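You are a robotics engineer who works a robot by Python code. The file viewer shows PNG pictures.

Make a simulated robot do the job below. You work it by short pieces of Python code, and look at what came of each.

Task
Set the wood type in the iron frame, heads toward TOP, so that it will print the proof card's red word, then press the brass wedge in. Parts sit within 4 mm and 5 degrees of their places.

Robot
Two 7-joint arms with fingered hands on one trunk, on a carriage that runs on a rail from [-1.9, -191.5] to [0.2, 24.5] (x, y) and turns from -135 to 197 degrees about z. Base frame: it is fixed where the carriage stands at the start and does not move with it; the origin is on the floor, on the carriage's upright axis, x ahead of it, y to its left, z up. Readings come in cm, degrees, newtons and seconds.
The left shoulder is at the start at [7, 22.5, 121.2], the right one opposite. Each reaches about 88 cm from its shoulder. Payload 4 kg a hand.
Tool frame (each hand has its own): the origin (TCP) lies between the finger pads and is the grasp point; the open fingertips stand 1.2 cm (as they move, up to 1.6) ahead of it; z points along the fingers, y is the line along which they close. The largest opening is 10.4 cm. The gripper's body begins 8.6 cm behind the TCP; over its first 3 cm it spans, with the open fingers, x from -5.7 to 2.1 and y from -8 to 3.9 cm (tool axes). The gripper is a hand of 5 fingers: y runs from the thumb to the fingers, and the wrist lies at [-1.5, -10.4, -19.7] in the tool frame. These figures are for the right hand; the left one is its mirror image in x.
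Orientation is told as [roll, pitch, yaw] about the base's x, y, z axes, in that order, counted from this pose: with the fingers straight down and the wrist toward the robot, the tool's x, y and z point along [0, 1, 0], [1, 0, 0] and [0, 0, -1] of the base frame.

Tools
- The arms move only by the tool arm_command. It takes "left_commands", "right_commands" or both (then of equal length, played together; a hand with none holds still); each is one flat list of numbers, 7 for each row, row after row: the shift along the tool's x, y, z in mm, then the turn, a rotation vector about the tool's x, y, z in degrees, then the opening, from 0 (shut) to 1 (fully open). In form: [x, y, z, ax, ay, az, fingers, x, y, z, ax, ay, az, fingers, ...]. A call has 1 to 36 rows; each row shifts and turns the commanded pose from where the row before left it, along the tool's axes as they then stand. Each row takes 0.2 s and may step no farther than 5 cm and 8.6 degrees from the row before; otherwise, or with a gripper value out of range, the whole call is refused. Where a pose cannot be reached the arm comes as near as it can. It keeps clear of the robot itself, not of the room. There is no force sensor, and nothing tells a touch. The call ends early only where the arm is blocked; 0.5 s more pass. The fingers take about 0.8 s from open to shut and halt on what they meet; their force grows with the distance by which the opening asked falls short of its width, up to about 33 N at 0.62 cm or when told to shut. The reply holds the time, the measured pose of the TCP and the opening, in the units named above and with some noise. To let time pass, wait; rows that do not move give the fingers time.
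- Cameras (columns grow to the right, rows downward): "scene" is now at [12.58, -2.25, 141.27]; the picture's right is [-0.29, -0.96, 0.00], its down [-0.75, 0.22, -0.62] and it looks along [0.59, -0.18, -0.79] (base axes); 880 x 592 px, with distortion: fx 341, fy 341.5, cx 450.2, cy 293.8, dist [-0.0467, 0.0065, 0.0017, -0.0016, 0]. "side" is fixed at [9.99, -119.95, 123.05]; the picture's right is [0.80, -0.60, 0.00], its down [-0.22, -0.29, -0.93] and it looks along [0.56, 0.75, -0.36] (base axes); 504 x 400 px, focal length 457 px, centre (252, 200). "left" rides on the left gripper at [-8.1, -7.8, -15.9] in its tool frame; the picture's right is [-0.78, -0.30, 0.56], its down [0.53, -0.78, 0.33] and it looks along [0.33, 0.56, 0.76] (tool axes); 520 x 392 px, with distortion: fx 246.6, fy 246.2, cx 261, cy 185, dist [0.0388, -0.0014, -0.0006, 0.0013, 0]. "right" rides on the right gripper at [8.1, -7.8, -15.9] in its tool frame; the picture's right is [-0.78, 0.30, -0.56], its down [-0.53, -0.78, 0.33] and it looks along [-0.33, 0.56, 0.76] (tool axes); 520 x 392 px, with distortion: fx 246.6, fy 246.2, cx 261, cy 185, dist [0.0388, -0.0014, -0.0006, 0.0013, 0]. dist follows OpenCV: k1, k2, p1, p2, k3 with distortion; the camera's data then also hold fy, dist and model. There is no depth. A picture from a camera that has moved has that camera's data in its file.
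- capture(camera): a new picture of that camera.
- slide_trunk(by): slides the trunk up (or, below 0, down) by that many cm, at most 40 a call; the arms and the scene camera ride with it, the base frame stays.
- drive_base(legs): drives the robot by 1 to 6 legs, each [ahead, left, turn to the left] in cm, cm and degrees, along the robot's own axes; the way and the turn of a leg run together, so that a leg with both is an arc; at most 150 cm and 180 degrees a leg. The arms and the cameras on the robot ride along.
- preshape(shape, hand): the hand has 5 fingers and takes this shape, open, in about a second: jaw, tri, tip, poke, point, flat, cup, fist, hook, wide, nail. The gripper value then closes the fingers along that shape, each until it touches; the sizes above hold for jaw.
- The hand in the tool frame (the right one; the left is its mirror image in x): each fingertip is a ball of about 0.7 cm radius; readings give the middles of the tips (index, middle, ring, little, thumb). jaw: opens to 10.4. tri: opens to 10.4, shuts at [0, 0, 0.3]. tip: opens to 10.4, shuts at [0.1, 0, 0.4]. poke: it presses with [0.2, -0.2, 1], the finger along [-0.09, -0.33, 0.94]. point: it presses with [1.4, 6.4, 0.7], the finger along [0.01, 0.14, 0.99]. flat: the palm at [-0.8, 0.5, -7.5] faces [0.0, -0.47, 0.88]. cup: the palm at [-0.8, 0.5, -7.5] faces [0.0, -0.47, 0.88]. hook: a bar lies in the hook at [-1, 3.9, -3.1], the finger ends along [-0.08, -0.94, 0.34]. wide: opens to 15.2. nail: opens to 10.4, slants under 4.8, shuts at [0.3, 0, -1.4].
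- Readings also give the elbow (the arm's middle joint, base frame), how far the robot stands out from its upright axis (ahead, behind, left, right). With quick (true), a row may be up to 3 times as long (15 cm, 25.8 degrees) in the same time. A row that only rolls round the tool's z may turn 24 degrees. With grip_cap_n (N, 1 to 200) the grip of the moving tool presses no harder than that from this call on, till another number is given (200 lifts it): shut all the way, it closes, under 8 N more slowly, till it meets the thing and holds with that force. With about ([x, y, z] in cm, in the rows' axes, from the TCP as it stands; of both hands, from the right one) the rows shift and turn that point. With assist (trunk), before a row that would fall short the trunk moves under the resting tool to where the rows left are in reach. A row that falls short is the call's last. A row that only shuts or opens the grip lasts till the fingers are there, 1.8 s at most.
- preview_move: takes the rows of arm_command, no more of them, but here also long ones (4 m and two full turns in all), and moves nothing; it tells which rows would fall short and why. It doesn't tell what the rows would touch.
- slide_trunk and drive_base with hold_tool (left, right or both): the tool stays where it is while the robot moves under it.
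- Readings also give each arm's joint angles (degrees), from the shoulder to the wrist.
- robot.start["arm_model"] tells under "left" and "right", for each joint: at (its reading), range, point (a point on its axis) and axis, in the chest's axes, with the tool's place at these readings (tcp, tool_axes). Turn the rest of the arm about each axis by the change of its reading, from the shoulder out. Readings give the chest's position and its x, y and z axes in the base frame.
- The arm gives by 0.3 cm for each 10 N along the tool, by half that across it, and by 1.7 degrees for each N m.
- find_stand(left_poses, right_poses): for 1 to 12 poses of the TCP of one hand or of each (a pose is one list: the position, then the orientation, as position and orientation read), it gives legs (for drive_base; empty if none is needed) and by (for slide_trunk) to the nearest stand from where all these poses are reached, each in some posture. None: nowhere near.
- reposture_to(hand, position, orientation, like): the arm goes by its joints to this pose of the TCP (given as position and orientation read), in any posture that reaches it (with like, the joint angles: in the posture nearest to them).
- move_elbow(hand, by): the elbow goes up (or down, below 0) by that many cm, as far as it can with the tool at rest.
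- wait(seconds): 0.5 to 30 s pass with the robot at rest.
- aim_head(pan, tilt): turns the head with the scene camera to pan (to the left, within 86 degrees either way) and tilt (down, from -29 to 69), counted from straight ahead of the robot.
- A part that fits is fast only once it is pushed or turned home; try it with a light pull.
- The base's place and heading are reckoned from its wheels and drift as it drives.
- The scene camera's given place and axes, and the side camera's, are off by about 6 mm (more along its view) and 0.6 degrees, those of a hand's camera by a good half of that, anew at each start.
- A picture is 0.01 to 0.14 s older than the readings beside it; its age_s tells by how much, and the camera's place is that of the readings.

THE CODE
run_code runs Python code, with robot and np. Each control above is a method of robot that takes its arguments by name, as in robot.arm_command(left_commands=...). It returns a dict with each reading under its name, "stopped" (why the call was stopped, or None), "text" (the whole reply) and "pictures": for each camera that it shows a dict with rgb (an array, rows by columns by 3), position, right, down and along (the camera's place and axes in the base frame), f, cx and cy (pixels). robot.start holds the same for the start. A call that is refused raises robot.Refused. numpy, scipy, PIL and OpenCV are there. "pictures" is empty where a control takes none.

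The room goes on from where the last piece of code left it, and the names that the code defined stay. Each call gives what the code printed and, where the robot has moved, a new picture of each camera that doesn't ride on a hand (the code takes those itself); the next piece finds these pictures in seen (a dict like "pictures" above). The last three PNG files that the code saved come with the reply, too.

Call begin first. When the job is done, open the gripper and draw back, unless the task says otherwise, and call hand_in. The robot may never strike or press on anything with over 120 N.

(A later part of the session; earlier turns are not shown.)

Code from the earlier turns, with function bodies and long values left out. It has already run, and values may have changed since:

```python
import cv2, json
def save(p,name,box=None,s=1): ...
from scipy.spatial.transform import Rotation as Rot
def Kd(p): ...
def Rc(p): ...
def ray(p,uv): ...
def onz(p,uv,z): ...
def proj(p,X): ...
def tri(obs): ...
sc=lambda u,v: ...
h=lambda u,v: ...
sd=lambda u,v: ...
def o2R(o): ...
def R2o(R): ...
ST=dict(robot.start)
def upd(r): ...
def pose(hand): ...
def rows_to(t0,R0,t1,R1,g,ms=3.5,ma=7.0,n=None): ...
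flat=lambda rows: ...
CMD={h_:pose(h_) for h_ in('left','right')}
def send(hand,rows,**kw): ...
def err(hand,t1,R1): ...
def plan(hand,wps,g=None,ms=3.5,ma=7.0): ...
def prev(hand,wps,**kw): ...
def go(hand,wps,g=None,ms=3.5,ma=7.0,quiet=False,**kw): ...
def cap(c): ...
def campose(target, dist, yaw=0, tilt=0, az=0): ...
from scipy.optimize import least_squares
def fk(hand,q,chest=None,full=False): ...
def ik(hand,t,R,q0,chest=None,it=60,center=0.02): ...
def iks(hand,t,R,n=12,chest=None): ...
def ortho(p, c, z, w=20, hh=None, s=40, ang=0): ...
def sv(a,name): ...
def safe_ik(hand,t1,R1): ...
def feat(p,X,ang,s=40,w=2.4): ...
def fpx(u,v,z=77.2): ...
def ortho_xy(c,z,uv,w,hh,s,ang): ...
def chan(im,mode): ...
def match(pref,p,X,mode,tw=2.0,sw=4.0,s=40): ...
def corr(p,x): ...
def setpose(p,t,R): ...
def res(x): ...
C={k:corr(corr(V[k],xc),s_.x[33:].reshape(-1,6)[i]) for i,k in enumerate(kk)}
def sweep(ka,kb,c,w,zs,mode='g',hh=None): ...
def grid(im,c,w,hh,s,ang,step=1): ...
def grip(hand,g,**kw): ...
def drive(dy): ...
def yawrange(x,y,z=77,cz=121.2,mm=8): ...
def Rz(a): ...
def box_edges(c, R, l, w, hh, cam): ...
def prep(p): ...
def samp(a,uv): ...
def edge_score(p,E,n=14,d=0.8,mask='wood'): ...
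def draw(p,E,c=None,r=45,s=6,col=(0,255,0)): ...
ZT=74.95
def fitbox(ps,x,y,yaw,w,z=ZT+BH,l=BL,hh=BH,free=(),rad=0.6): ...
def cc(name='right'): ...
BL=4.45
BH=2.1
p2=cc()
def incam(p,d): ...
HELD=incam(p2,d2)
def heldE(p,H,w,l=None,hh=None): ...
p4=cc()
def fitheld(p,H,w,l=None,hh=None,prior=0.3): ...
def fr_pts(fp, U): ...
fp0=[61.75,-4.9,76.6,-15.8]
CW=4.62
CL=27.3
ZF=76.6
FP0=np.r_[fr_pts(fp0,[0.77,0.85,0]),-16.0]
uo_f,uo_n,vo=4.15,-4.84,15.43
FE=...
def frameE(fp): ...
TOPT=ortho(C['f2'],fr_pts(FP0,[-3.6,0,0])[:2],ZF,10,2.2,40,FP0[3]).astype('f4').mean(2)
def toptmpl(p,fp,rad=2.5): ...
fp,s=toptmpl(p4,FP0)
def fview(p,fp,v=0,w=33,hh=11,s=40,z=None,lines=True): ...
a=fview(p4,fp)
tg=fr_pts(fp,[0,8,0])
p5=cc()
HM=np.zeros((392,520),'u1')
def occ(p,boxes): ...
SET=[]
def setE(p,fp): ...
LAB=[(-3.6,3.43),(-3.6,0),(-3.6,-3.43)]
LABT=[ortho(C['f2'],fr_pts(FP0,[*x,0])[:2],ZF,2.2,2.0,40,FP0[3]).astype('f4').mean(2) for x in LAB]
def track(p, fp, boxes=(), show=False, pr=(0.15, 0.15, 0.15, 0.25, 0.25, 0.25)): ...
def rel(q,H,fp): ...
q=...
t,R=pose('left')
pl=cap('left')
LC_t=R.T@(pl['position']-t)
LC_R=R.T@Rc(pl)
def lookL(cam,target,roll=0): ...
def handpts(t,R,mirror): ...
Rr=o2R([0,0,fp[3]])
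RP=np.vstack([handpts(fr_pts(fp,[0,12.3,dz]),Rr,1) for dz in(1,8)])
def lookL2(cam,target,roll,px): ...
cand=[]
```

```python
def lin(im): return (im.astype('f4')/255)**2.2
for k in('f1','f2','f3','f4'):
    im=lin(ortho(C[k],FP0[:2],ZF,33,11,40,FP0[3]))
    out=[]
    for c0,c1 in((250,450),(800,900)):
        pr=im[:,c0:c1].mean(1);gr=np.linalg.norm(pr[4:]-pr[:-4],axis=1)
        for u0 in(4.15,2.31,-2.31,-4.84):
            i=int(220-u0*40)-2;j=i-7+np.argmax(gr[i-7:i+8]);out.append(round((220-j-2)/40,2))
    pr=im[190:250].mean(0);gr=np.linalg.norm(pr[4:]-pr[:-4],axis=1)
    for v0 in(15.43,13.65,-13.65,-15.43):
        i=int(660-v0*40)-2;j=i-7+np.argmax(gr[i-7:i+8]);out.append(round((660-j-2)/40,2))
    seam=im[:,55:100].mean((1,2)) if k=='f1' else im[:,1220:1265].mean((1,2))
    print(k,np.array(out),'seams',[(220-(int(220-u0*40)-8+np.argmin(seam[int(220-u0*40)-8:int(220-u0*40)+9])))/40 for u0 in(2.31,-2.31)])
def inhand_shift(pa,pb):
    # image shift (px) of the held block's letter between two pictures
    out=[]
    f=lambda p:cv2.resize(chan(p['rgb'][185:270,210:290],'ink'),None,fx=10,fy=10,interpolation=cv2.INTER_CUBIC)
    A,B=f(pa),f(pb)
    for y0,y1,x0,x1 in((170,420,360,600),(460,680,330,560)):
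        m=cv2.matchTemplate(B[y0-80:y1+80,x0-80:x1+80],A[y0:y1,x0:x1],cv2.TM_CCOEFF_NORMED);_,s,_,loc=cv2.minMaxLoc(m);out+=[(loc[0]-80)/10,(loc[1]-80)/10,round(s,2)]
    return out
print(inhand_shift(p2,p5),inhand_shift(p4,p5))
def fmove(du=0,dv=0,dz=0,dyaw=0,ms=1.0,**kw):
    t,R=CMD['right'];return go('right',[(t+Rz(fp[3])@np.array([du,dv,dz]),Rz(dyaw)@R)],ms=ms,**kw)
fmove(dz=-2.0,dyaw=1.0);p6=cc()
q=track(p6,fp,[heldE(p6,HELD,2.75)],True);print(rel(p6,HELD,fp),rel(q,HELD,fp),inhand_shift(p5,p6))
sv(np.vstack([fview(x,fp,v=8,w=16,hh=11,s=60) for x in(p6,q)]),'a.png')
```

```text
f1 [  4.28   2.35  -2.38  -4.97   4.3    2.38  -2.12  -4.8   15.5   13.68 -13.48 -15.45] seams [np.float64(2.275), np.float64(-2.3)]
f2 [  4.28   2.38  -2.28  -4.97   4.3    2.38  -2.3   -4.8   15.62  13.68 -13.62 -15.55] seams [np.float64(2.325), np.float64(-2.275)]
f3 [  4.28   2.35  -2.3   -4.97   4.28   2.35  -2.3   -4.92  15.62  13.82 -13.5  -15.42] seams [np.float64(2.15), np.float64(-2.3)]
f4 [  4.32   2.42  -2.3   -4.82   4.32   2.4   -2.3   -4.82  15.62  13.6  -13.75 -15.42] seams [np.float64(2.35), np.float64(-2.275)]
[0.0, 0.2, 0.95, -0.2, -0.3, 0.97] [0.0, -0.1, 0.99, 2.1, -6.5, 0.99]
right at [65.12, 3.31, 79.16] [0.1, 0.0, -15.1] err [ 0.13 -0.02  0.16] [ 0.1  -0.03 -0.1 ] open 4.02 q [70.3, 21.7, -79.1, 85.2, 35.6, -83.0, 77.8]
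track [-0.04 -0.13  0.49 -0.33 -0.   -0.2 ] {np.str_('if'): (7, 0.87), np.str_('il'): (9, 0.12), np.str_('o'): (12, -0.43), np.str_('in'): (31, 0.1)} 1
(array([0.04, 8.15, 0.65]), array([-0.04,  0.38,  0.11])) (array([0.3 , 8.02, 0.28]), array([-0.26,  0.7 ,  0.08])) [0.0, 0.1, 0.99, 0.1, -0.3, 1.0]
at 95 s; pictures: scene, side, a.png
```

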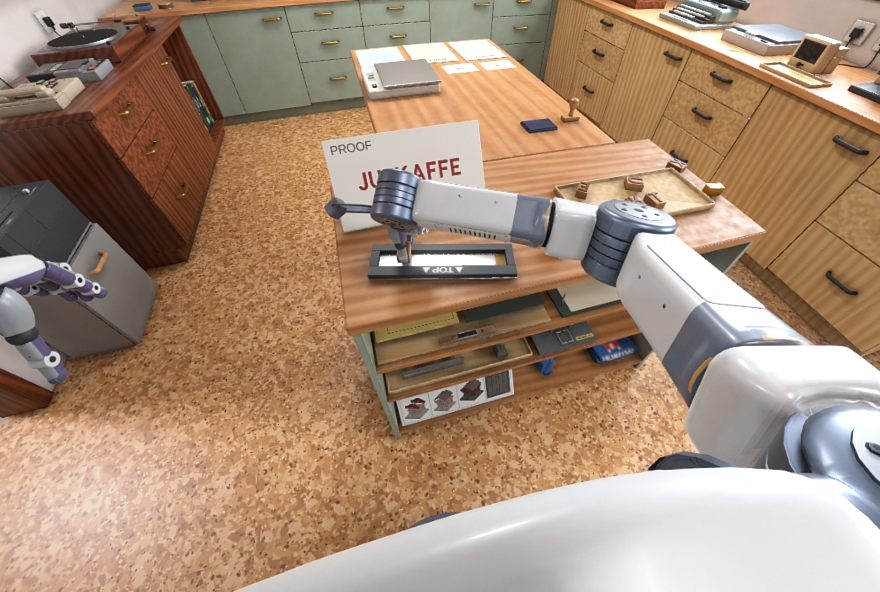

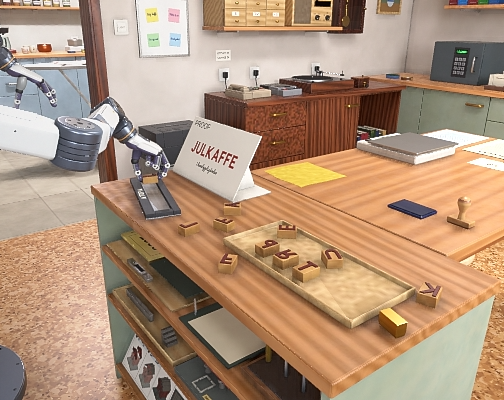

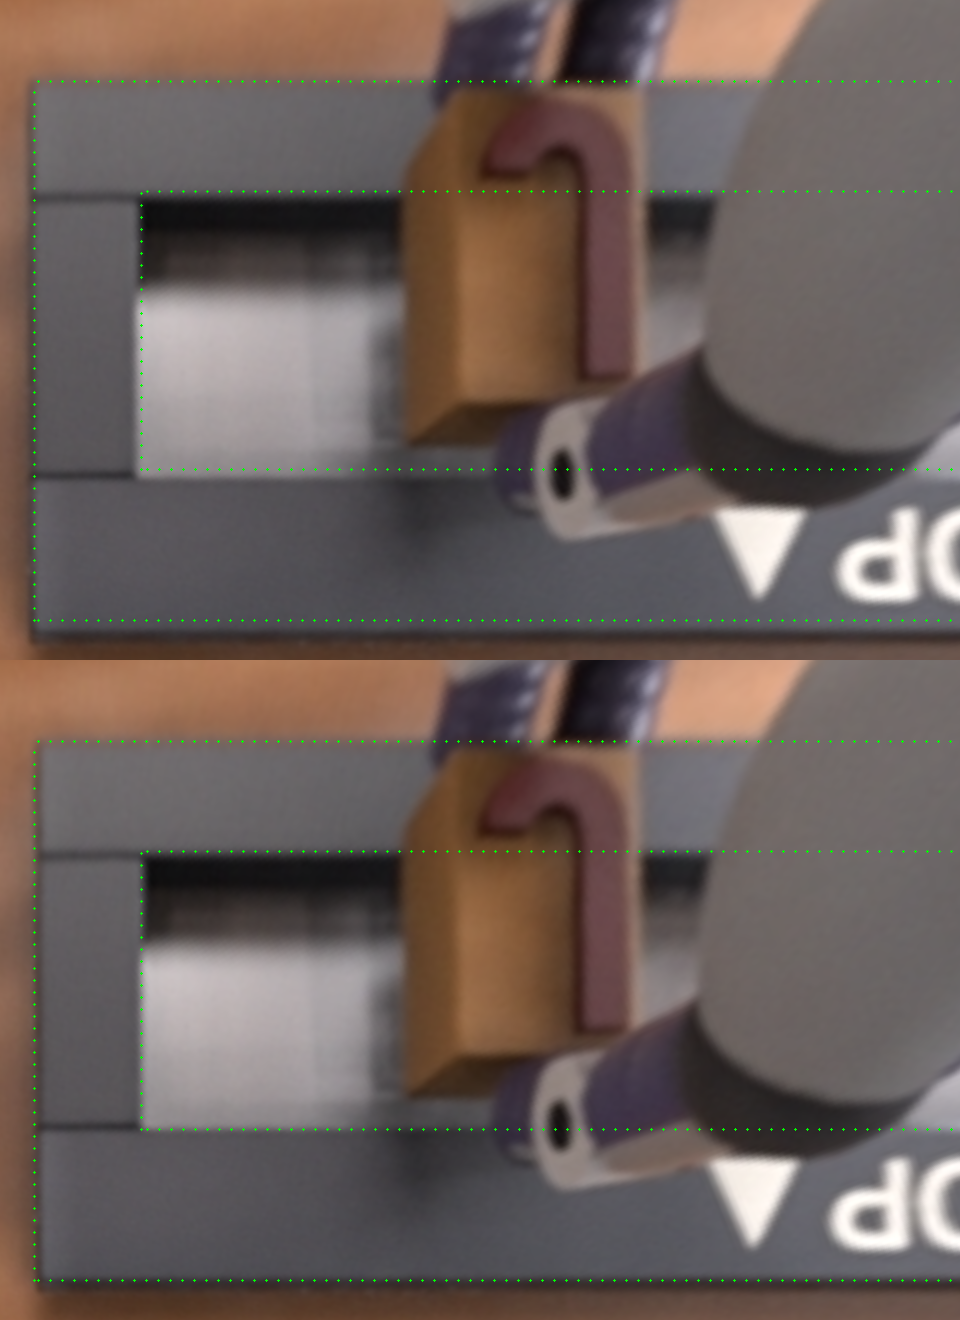

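```python
def seams(p,fp,v0,v1):
    im=ortho(p,fr_pts(fp,[0,(v0+v1)/2,0])[:2],fp[2],abs(v1-v0),7,100,fp[3]).astype('f4').mean((1,2))
    out=[]
    for u0 in(2.3,-2.3):
        i=int(350-u0*100);out.append((350-(i-40+np.argmin(im[i-40:i+41])))/100)
    return np.array(out)
ims=[];PP=[]
for du,dz in((-0.17,-0.25),(0,-0.3),(0,-0.3)):
    fmove(du=du,dz=dz);p=cc();PP.append(p)
    q=track(p,fp,[heldE(p,HELD,2.75)]);s=seams(p,fp,14,15.1)
    print('raw',rel(p,HELD,fp)[0],'seams',s,s.mean(),'trk',rel(q,HELD,fp)[0],inhand_shift(p6,p),ST['right_fingertips'][0],ST['right_fingertips'][4])
    ims.append(draw(p,heldE(p,HELD,2.75),c=(240,232),r=45,s=5))
sv(np.hstack(ims),'a.png')
```

```text
right at [64.99, 3.32, 78.88] [0.1, 0.0, -15.0] err [ 0.17 -0.06  0.13] [ 0.1  -0.03 -0.  ] open 4.02 q [70.0, 21.7, -79.2, 85.4, 35.3, -82.9, 78.1]
raw [-0.02  8.13  0.25] seams [ 2.23 -2.38] -0.07499999999999996 trk [ 0.17  8.03 -0.04] [-0.1, 0.1, 0.99, 0.1, -0.1, 1.0] [0.93, 2.61, 0.38] [0.05, -2.96, 0.38]
right at [64.74, 3.22, 78.47] [0.1, 0.0, -15.1] err [-0.08 -0.16  0.02] [ 0.1  -0.03 -0.1 ] open 4.02 q [69.7, 21.7, -79.3, 85.2, 35.0, -82.6, 78.2]
raw [-0.11  8.27 -0.09] seams [ 2.17 -2.43] -0.13000000000000012 trk [ 0.14  8.03 -0.34] [-0.2, 0.2, 0.99, -0.1, -0.1, 1.0] [0.93, 2.61, 0.38] [0.05, -2.96, 0.38]
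right at [64.87, 3.35, 78.09] [0.1, -0.1, -15.0] err [ 0.05 -0.03 -0.06] [ 0.07 -0.12  0.  ] open 3.97 q [69.4, 21.8, -79.4, 85.2, 34.7, -82.3, 78.3]
raw [-0.19  8.13 -0.43] seams [ 2.12 -2.49] -0.18500000000000005 trk [ 0.13  7.94 -0.71] [-0.1, 0.3, 0.99, 0.0, 0.0, 1.0] [0.93, 2.61, 0.38] [0.05, -2.96, 0.38]
at 96 s; pictures: scene, side, a.png
```

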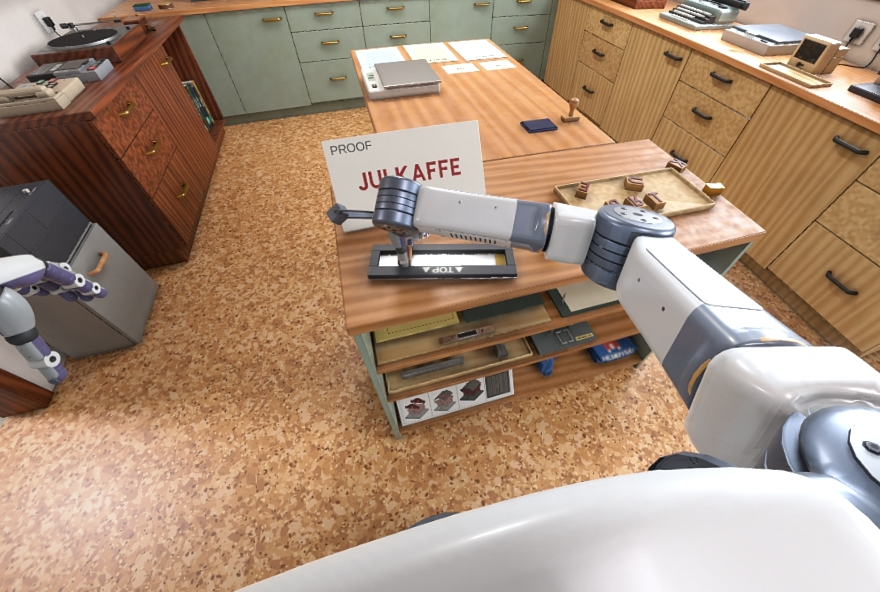

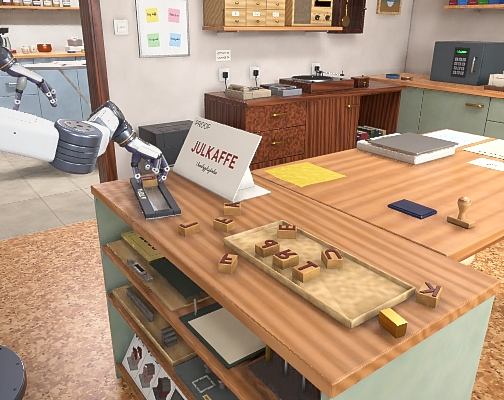

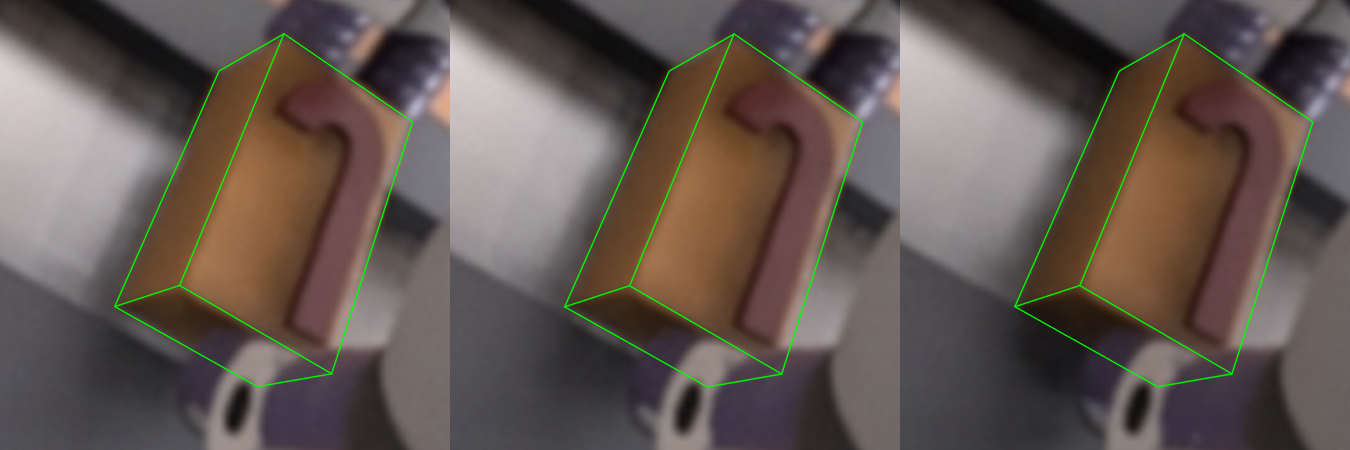

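```python
def look(w,ref=None,show=True):
    p=cc();q=track(p,fp,[heldE(p,HELD,w)])
    a,b=rel(p,HELD,fp),rel(q,HELD,fp)
    if show: print('raw',a[0],a[1],'trk',b[0],b[1],inhand_shift(ref,p) if ref is not None else '')
    return p,q,b
ims=[]
for dv in(2.0,1.9,0.25,0.2):
    fmove(dv=dv,ms=0.7,quiet=True);p,q,b=look(2.75,p6)
    ims.append(draw(p,heldE(p,HELD,2.75),c=(240,232),r=50,s=4.5))
sv(np.hstack(ims[1:]),'a.png')
```

```text
raw [-0.05 10.28 -0.35] [0.1  0.42 0.16] trk [ 0.12 10.01 -0.63] [-0.15  0.6   0.2 ] [-0.3, 0.3, 0.99, -0.2, 0.1, 0.99]
raw [-0.18 12.18 -0.27] [-0.07  0.31  0.07] trk [-0.07 12.25 -0.26] [-0.27  0.36  0.57] [-0.2, 0.2, 0.99, -0.1, 0.4, 0.99]
raw [-0.12 12.33 -0.25] [-0.03  0.28  0.19] trk [-0.07 12.42 -0.26] [-0.19  0.35  0.61] [-0.2, 0.2, 0.99, -0.1, 0.1, 0.99]
raw [-0.21 12.41 -0.23] [-0.07  0.36  0.03] trk [-0.06 12.57 -0.26] [-0.16  0.35  0.56] [-0.3, 0.3, 0.99, -0.3, 0.3, 0.99]
at 100 s; pictures: scene, side, a.png
```

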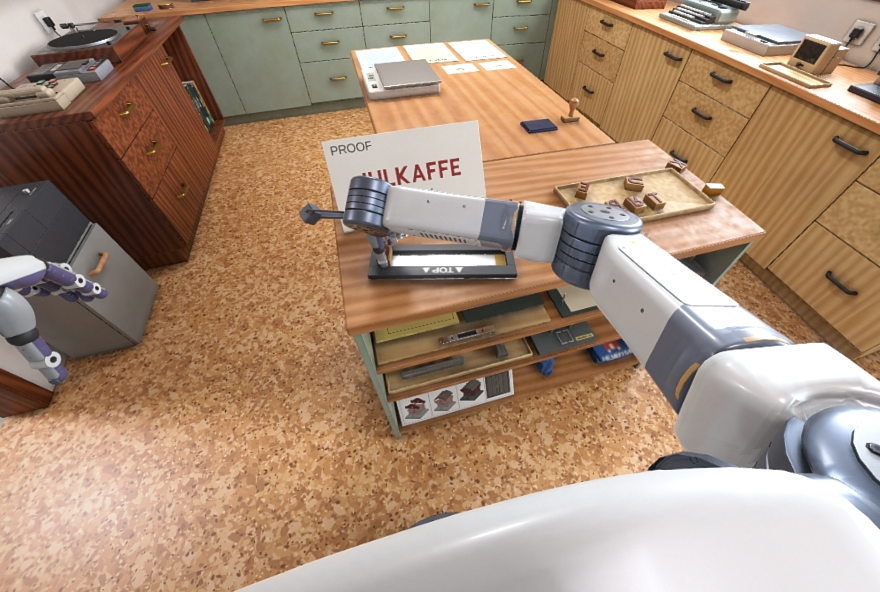

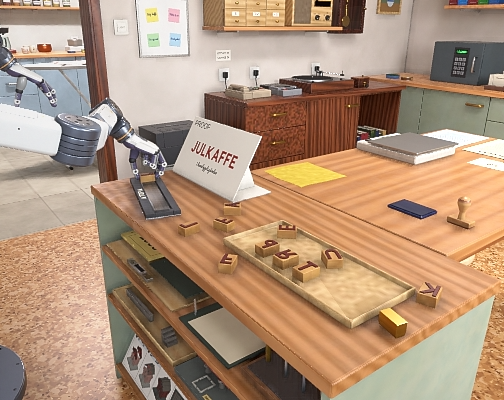

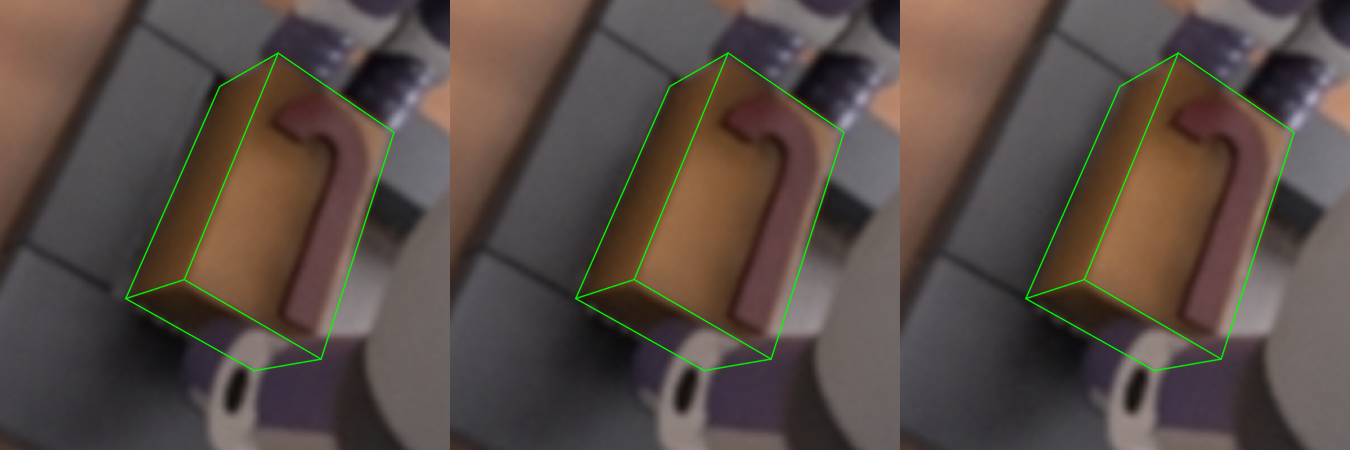

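```python
s_a=cap('scene');ims=[]
for dv,dz in((0,-0.35),(0.15,0)):
    fmove(dv=dv,dz=dz,ms=0.7,quiet=True);p,q,b=look(2.75,p6)
    ims.append(draw(p,heldE(p,HELD,2.75),c=(240,232),r=50,s=6))
sv(np.hstack(ims),'a.png')
s_b=cap('scene')
def shift(a,b,box,k=10,m=3):
    x0,y0,x1,y1=box;f=lambda im,e:cv2.resize(im[y0-e:y1+e,x0-e:x1+e].astype('f4').mean(2),None,fx=k,fy=k,interpolation=cv2.INTER_CUBIC)
    _,s,_,loc=cv2.minMaxLoc(cv2.matchTemplate(f(b['rgb'],m),f(a['rgb'],0),cv2.TM_CCOEFF_NORMED));return (loc[0]/k-m,loc[1]/k-m,round(s,2))
print(shift(s_a,s_b,(418,264,470,276)),shift(s_a,s_b,(375,350,430,410)))
```

```text
raw [-0.06 12.37 -0.65] [0.06 0.23 0.13] trk [-0.02 12.48 -0.62] [-0.18  0.33  0.53] [-0.6, 0.4, 0.99, -0.4, 0.3, 0.99]
raw [-0.05 12.41 -0.65] [0.1  0.11 0.05] trk [ 0.   12.5  -0.61] [-0.05  0.14  0.38] [-0.3, 0.6, 0.98, 0.1, 0.3, 0.99]
(-0.10000000000000009, 0.0, 1.0) (0.0, 0.0, 1.0)
at 100 s; pictures: scene, side, a.png
```

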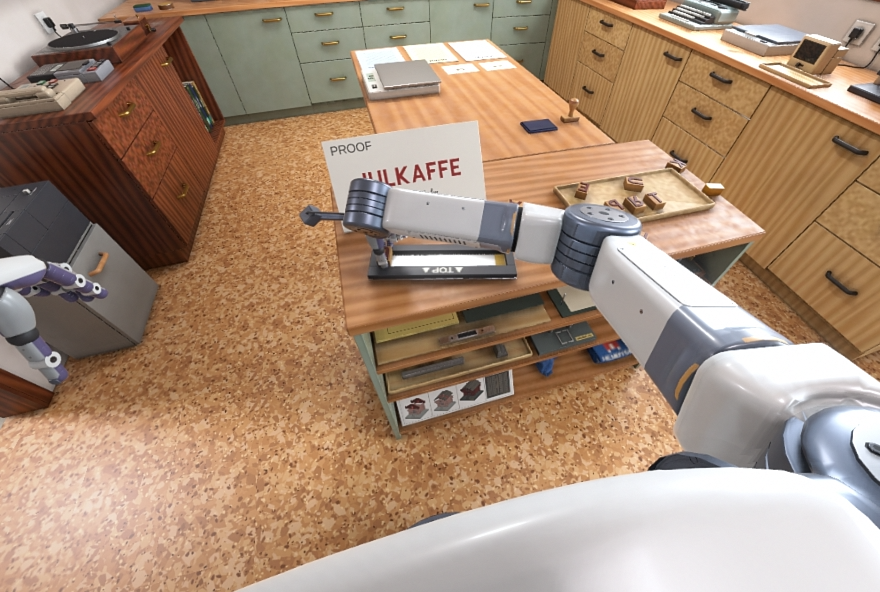

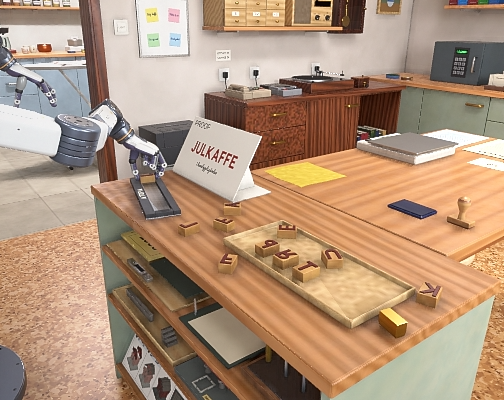

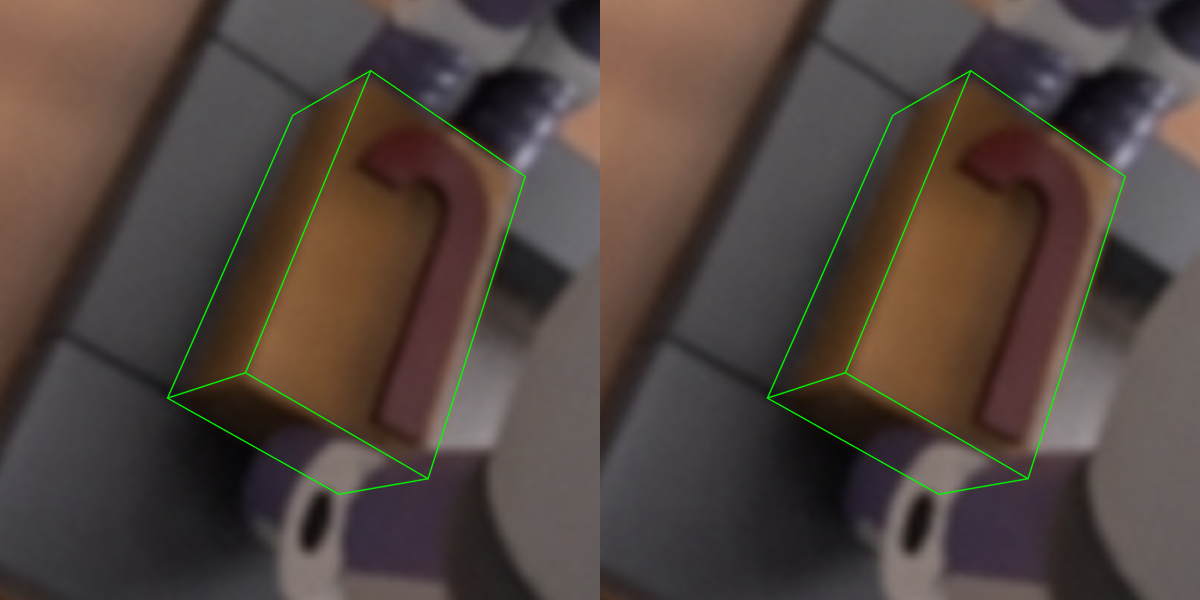

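```python
fmove(dv=-0.17,quiet=True)
print('cmd in frame',Rz(fp[3]).T@(CMD['right'][0]-fp[:3]))
grip('right',0.55);pa=cc();print(ST['right_opening'])
fmove(dz=3,ms=1.0,quiet=True);fmove(dz=6,dv=-3,ms=2.5,quiet=True);pb=cc()
def topview(v=0,dist=27):
    t1,R1=campose(fr_pts(fp,[-3.5,v-7,0]),dist,-30)
    go('right',[(t1,R1)],quiet=True);return cc()
pc=topview(6)
SET=[('J',12.27,2.75)]
q=track(pc,fp,show=True)
d,im=fitbox(q,*fr_pts(fp,[0,12.27,0])[:2],fp[3],2.75,z=77.4,l=BL,hh=0.8,rad=0.24,free=('w',));print(d,Rz(fp[3]).T@(np.array([d['x'],d['y'],d['z']])-fp[:3]))
sv(np.hstack([draw(p,[],c=proj(p,fr_pts(fp,[0,12,0]))[0],r=50,s=4.5) for p in(pa,pb,pc)]),'a.png')
sv(fview(q,fp),'b.png')
```

```text
cmd in frame [-0.17 12.33  1.2 ]
5.82
track [ 0.01 -0.2   0.38 -0.14 -0.07  0.03] {np.str_('if'): (26, 0.53), np.str_('n'): (27, 0.09), np.str_('l'): (17, -0.1), np.str_('r'): (1, 2.32), np.str_('o'): (49, -0.25), np.str_('in'): (10, -0.21)} 1
{'x': 66.27, 'y': 7.351, 'yaw': -20.562, 'w': 3.151, 'z': 77.4, 'l': 4.45, 'hh': 0.8} [ 0.13 12.22  0.8 ]
at 107 s; pictures: scene, side, a.png, b.png
```

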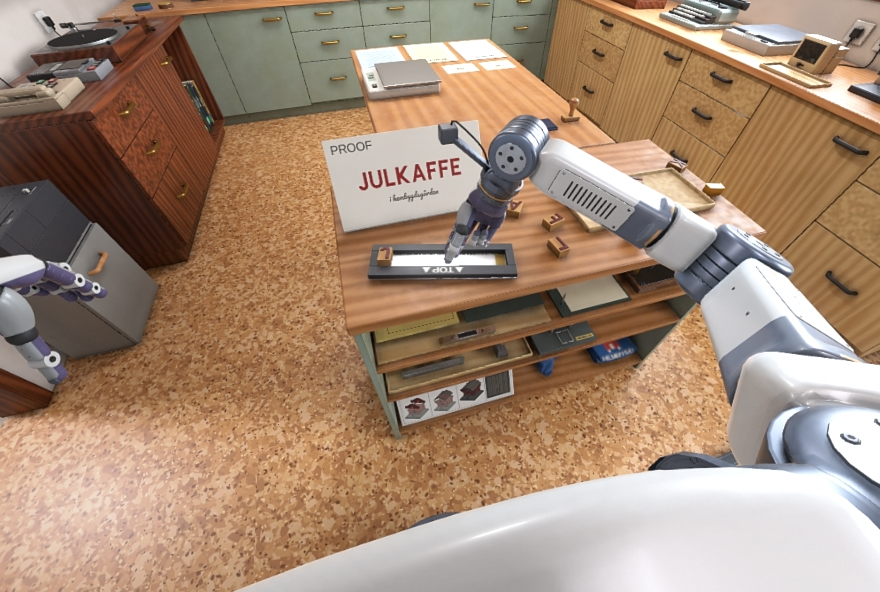

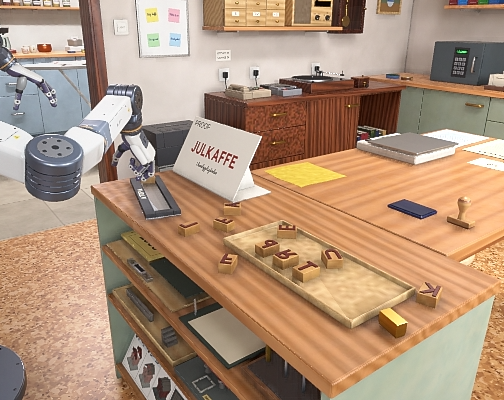

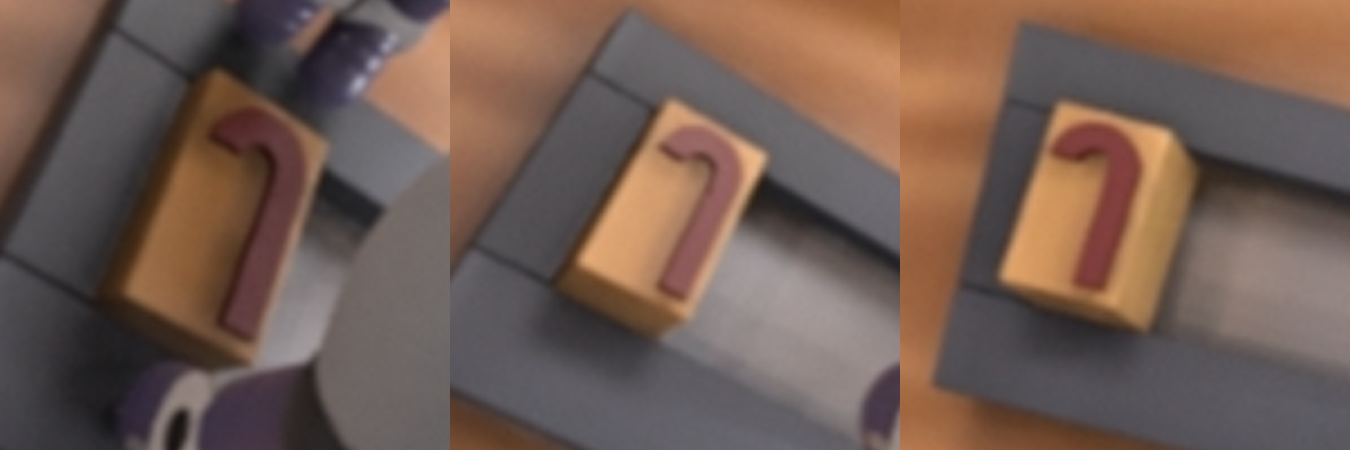

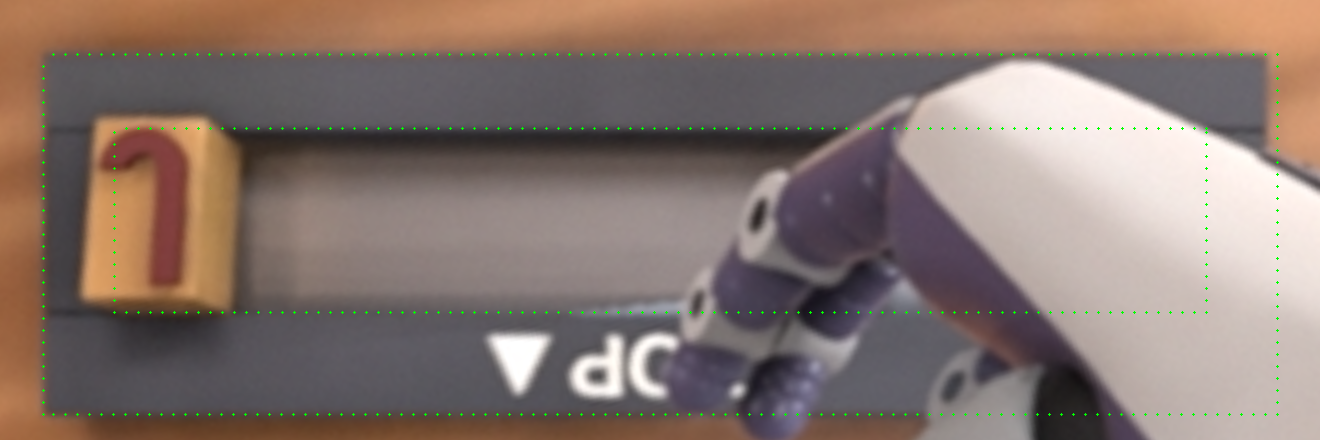

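```python
def fpose(u,v,h,dyaw=0): return (fr_pts(fp,[u,v,h]),o2R([0,0,fp[3]+dyaw]))
go('right',[fpose(-1.3,12.3,7)],g=0.0,quiet=True)
go('right',[fpose(-1.3,12.3,3.2)],ms=1.5,quiet=True);print(ST['right_fingertips'])
pa=cc()
go('right',[fpose(-1.3,12.3,2.1)],ms=0.3);pb=cc()
go('right',[fpose(-1.3,12.3,7)],ms=1.5,quiet=True)
pc=topview(6);q=track(pc,fp,show=True)
sv(np.hstack([draw(p,[],c=proj(p,fr_pts(fp,[0,12,0]))[0],r=50,s=4.5) for p in(pa,pb,pc)]),'a.png')
sv(fview(q,fp,z=77.5),'b.png')
```

```text
[[0.88, 0.34, 0.4], [-0.82, 0.14, 0.41], [-2.39, -0.67, -5.99], [-3.62, -0.7, -6.69], [-0.01, -0.49, 0.28]]
right at [64.94, 7.83, 78.96] [0.3, -0.3, -15.9] err [0.02 0.01 0.26] [ 0.21 -0.37  0.1 ] open 0.0 q [70.4, 14.8, -79.5, 80.7, 34.0, -84.9, 80.4]
track [-0.05 -0.26  0.3  -0.27  0.11  0.1 ] {np.str_('if'): (27, 0.49), np.str_('n'): (27, 0.17), np.str_('l'): (17, -0.15), np.str_('r'): (3, 1.37), np.str_('o'): (52, -0.31), np.str_('in'): (10, -0.22)} 1
at 114 s; pictures: scene, side, a.png, b.png
```

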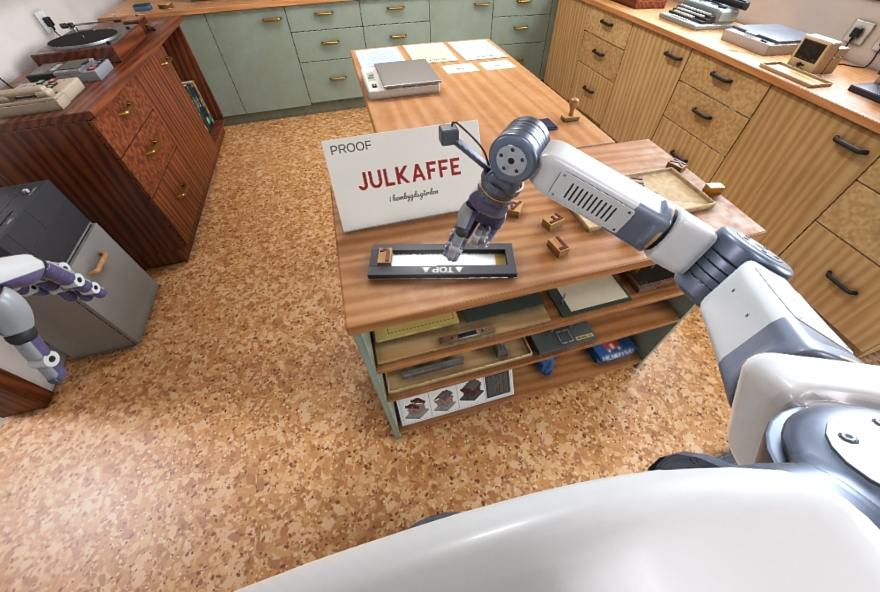

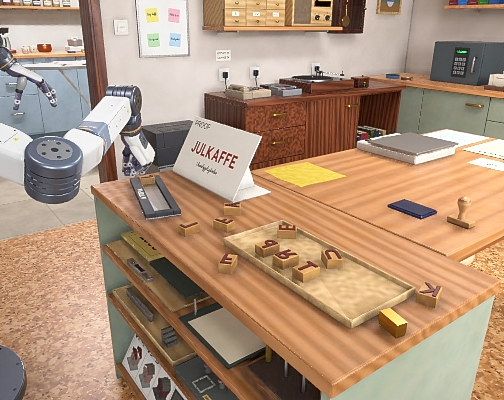

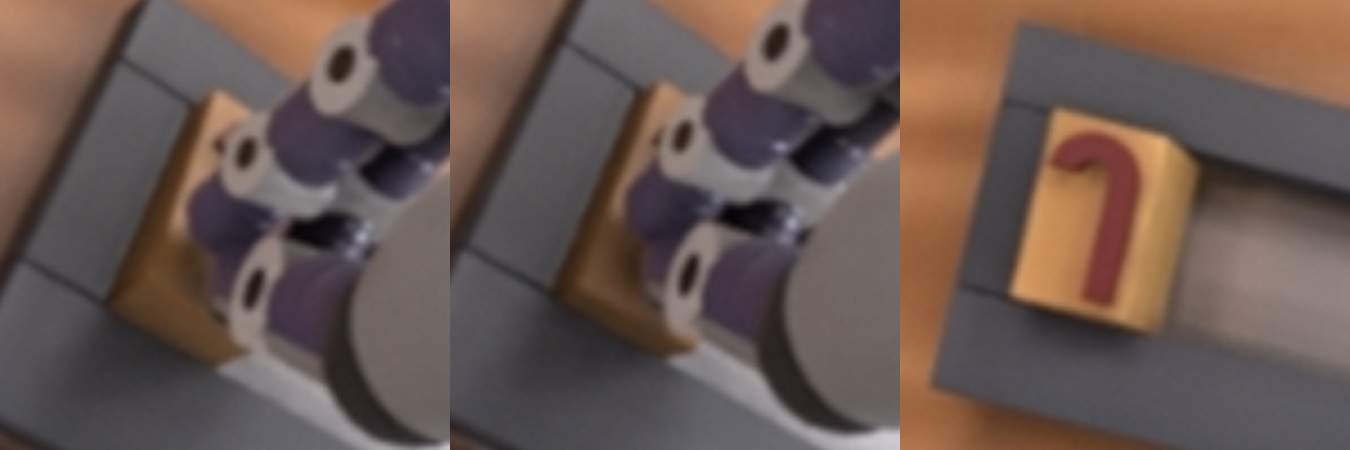

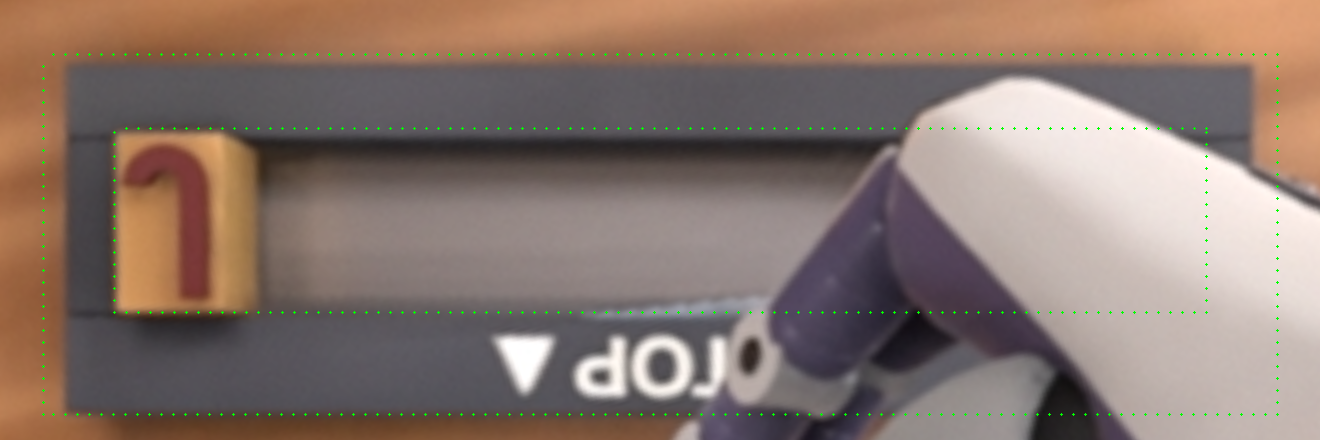

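```python
def gval(width): return float(np.clip(width/10.3,0,1))
def hover(x,y,foot,w,gyaw,z=ZT+BH,op=6.9,via=None,rad=0.7,hh=BH,l=None):
    t,R=CMD['right'];y0=R2o(R)[2];wps=[]
    if t[2]<z+8.9: wps.append(([t[0],t[1],z+9],None))
    if abs(gyaw-y0)>100: wps.append(([(t[0]+x)/2,(t[1]+y)/2,z+10],[0,0,(y0+gyaw)/2]))
    wps.append(([x,y,z+9],[0,0,gyaw]))
    tx=prev('right',wps+[([x,y,z-0.1],None)]);assert tx.startswith('every'),tx
    go('right',wps,g=gval(op),quiet=True);p1=cc()
    d1,im1=fitbox(p1,x,y,foot,w,z=z,l=l or BL,hh=hh,rad=rad)
    go('right',[([d1['x'],d1['y'],z+4],[0,0,gyaw+d1['yaw']-foot])],ms=2.5,quiet=True);p2=cc()
    d2,im2=fitbox(p2,d1['x'],d1['y'],d1['yaw'],w,z=z,l=l or BL,hh=hh,rad=0.36)
    print(d1,d2,ST['right_joint angles'])
    d=dict(d2);d.update({k:(d1[k]+d2[k])/2 for k in('x','y','yaw')})
    sv(np.hstack([draw(p,box_edges(np.array([e['x'],e['y'],z]),Rz(e['yaw']),l or BL,w,hh,p['position']),r=70,s=4) for p,e in((p1,d1),(p2,d2))]),'hover.png')
    return d
def pick(d,off=0,dz=-0.1,cap_n=7,lift=6):
    global HELD,PG
    gy=d['yaw']+off
    gy=gy-360*np.round((gy-R2o(CMD['right'][1])[2])/360)
    go('right',[([d['x'],d['y'],d['z']+2],[0,0,gy])],ms=2,quiet=True)
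    go('right',[([d['x'],d['y'],d['z']+dz],None)],ms=0.8,quiet=True);p0=cc()
    grip('right',0.0,grip_cap_n=cap_n);p=cc()
    d2,_=fitbox(p,d['x'],d['y'],d['yaw'],d['w'],z=d['z'],l=d['l'],hh=d['hh'],rad=0.24)
    HELD=incam(p,d2);PG=p
    print('grip',ST['right_opening'],[ST['right_fingertips'][i] for i in(0,1,4)],d2)
    go('right',[([d['x'],d['y'],d['z']+2.5],None)],ms=0.8,quiet=True)
    go('right',[([d['x'],d['y'],d['z']+lift],None)],ms=2,quiet=True);p3=cc()
    print('incam',HELD[0],'shift',inhand_shift(p,p3),ST['right_opening'])
    sv(np.hstack([draw(x,heldE(x,HELD,d['w'],d['l'],d['hh']),c=(246,228),r=50,s=4.5) for x in(p0,p,p3)]),'pick.png')
    return gy
def putdown(x,y,yaw,z=ZT+BH-0.1,op=5.0,zt=None):
    t,R=CMD['right'];y0=R2o(R)[2];zt=zt or t[2]
    wps=[([(t[0]+x)/2,(t[1]+y)/2,zt],[0,0,(y0+yaw)/2]),([x,y,zt],[0,0,yaw])]
    tx=prev('right',wps+[([x,y,z],None)]);assert tx.startswith('every'),tx
    go('right',wps,ms=2.5,ma=6,quiet=True)
    go('right',[([x,y,z+1.5],None)],ms=2,quiet=True);go('right',[([x,y,z],None)],ms=0.6,quiet=True)
    grip('right',gval(op));go('right',[([x,y,z+2.5],None)],ms=1,quiet=True);go('right',[([x,y,z+9],None)],ms=2.5,quiet=True)
    return cc()
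print('J incam',HELD[0])
dL=hover(59.2,-30.25,188,2.7,-82,op=5.4)
```

```text
J incam [-0.36  3.16 18.89]
{'x': 59.322, 'y': -30.085, 'yaw': 187.737, 'w': 2.7, 'z': 77.05, 'l': 4.45, 'hh': 2.1} {'x': 59.367, 'y': -30.1, 'yaw': 188.867, 'w': 2.7, 'z': 77.05, 'l': 4.45, 'hh': 2.1} [66.1, 48.8, -68.9, 86.0, 39.9, -106.3, 110.1]
at 118 s; pictures: scene, side, hover.png
```

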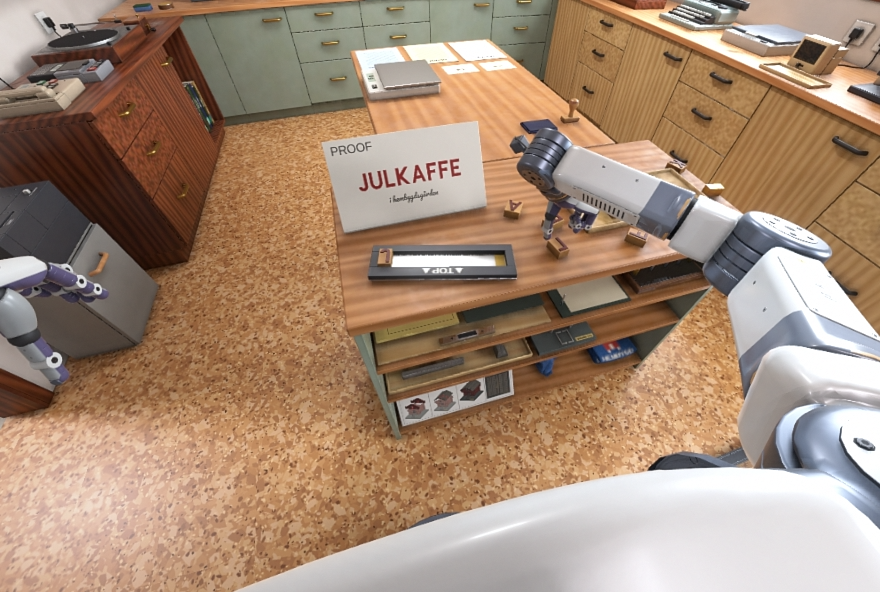

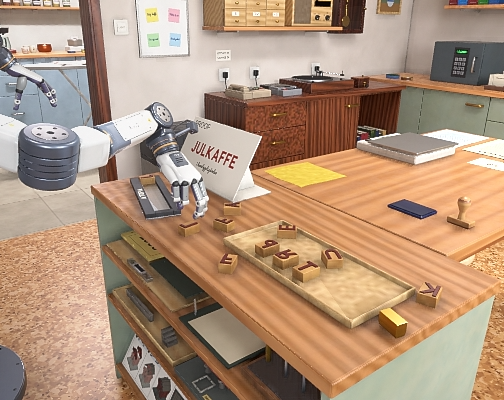

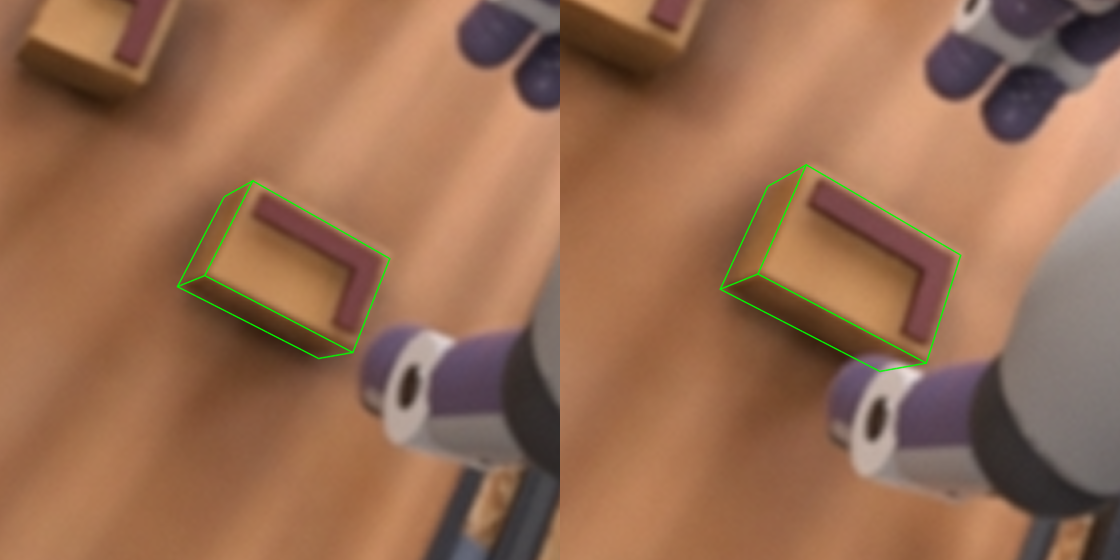

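```python
gy=pick(dL,off=90,dz=-0.3)
p=putdown(58.5,-28,66,z=ZT+BH-0.3,op=5.0)
dL2,im=fitbox(p,58.5,-28,66-90,2.7,l=BL);print(dL2);sv(im[0],'a.png')
dF1=hover(67.4,-33.1,105,2.7,15,op=5.4)
```

```text
grip 2.3 [[0.92, 1.8, 0.43], [-0.84, 1.56, 0.42], [-0.09, -2.24, 0.3]] {'x': 59.294, 'y': -30.019, 'yaw': 187.107, 'w': 2.7, 'z': 77.05, 'l': 4.45, 'hh': 2.1}
incam [ 0.1   3.35 18.71] shift [-0.3, 0.2, 0.99, 0.0, 0.2, 1.0] 2.24
{'x': 58.699, 'y': -28.437, 'yaw': -25.223, 'w': 2.7, 'z': 77.05, 'l': 4.45, 'hh': 2.1}
{'x': 67.149, 'y': -33.067, 'yaw': 105.164, 'w': 2.7, 'z': 77.05, 'l': 4.45, 'hh': 2.1} {'x': 67.45, 'y': -33.366, 'yaw': 106.165, 'w': 2.7, 'z': 77.05, 'l': 4.45, 'hh': 2.1} [68.7, 57.4, -69.6, 66.8, 84.9, -50.9, -10.0]
at 138 s; pictures: scene, side, pick.png, a.png, hover.png
```

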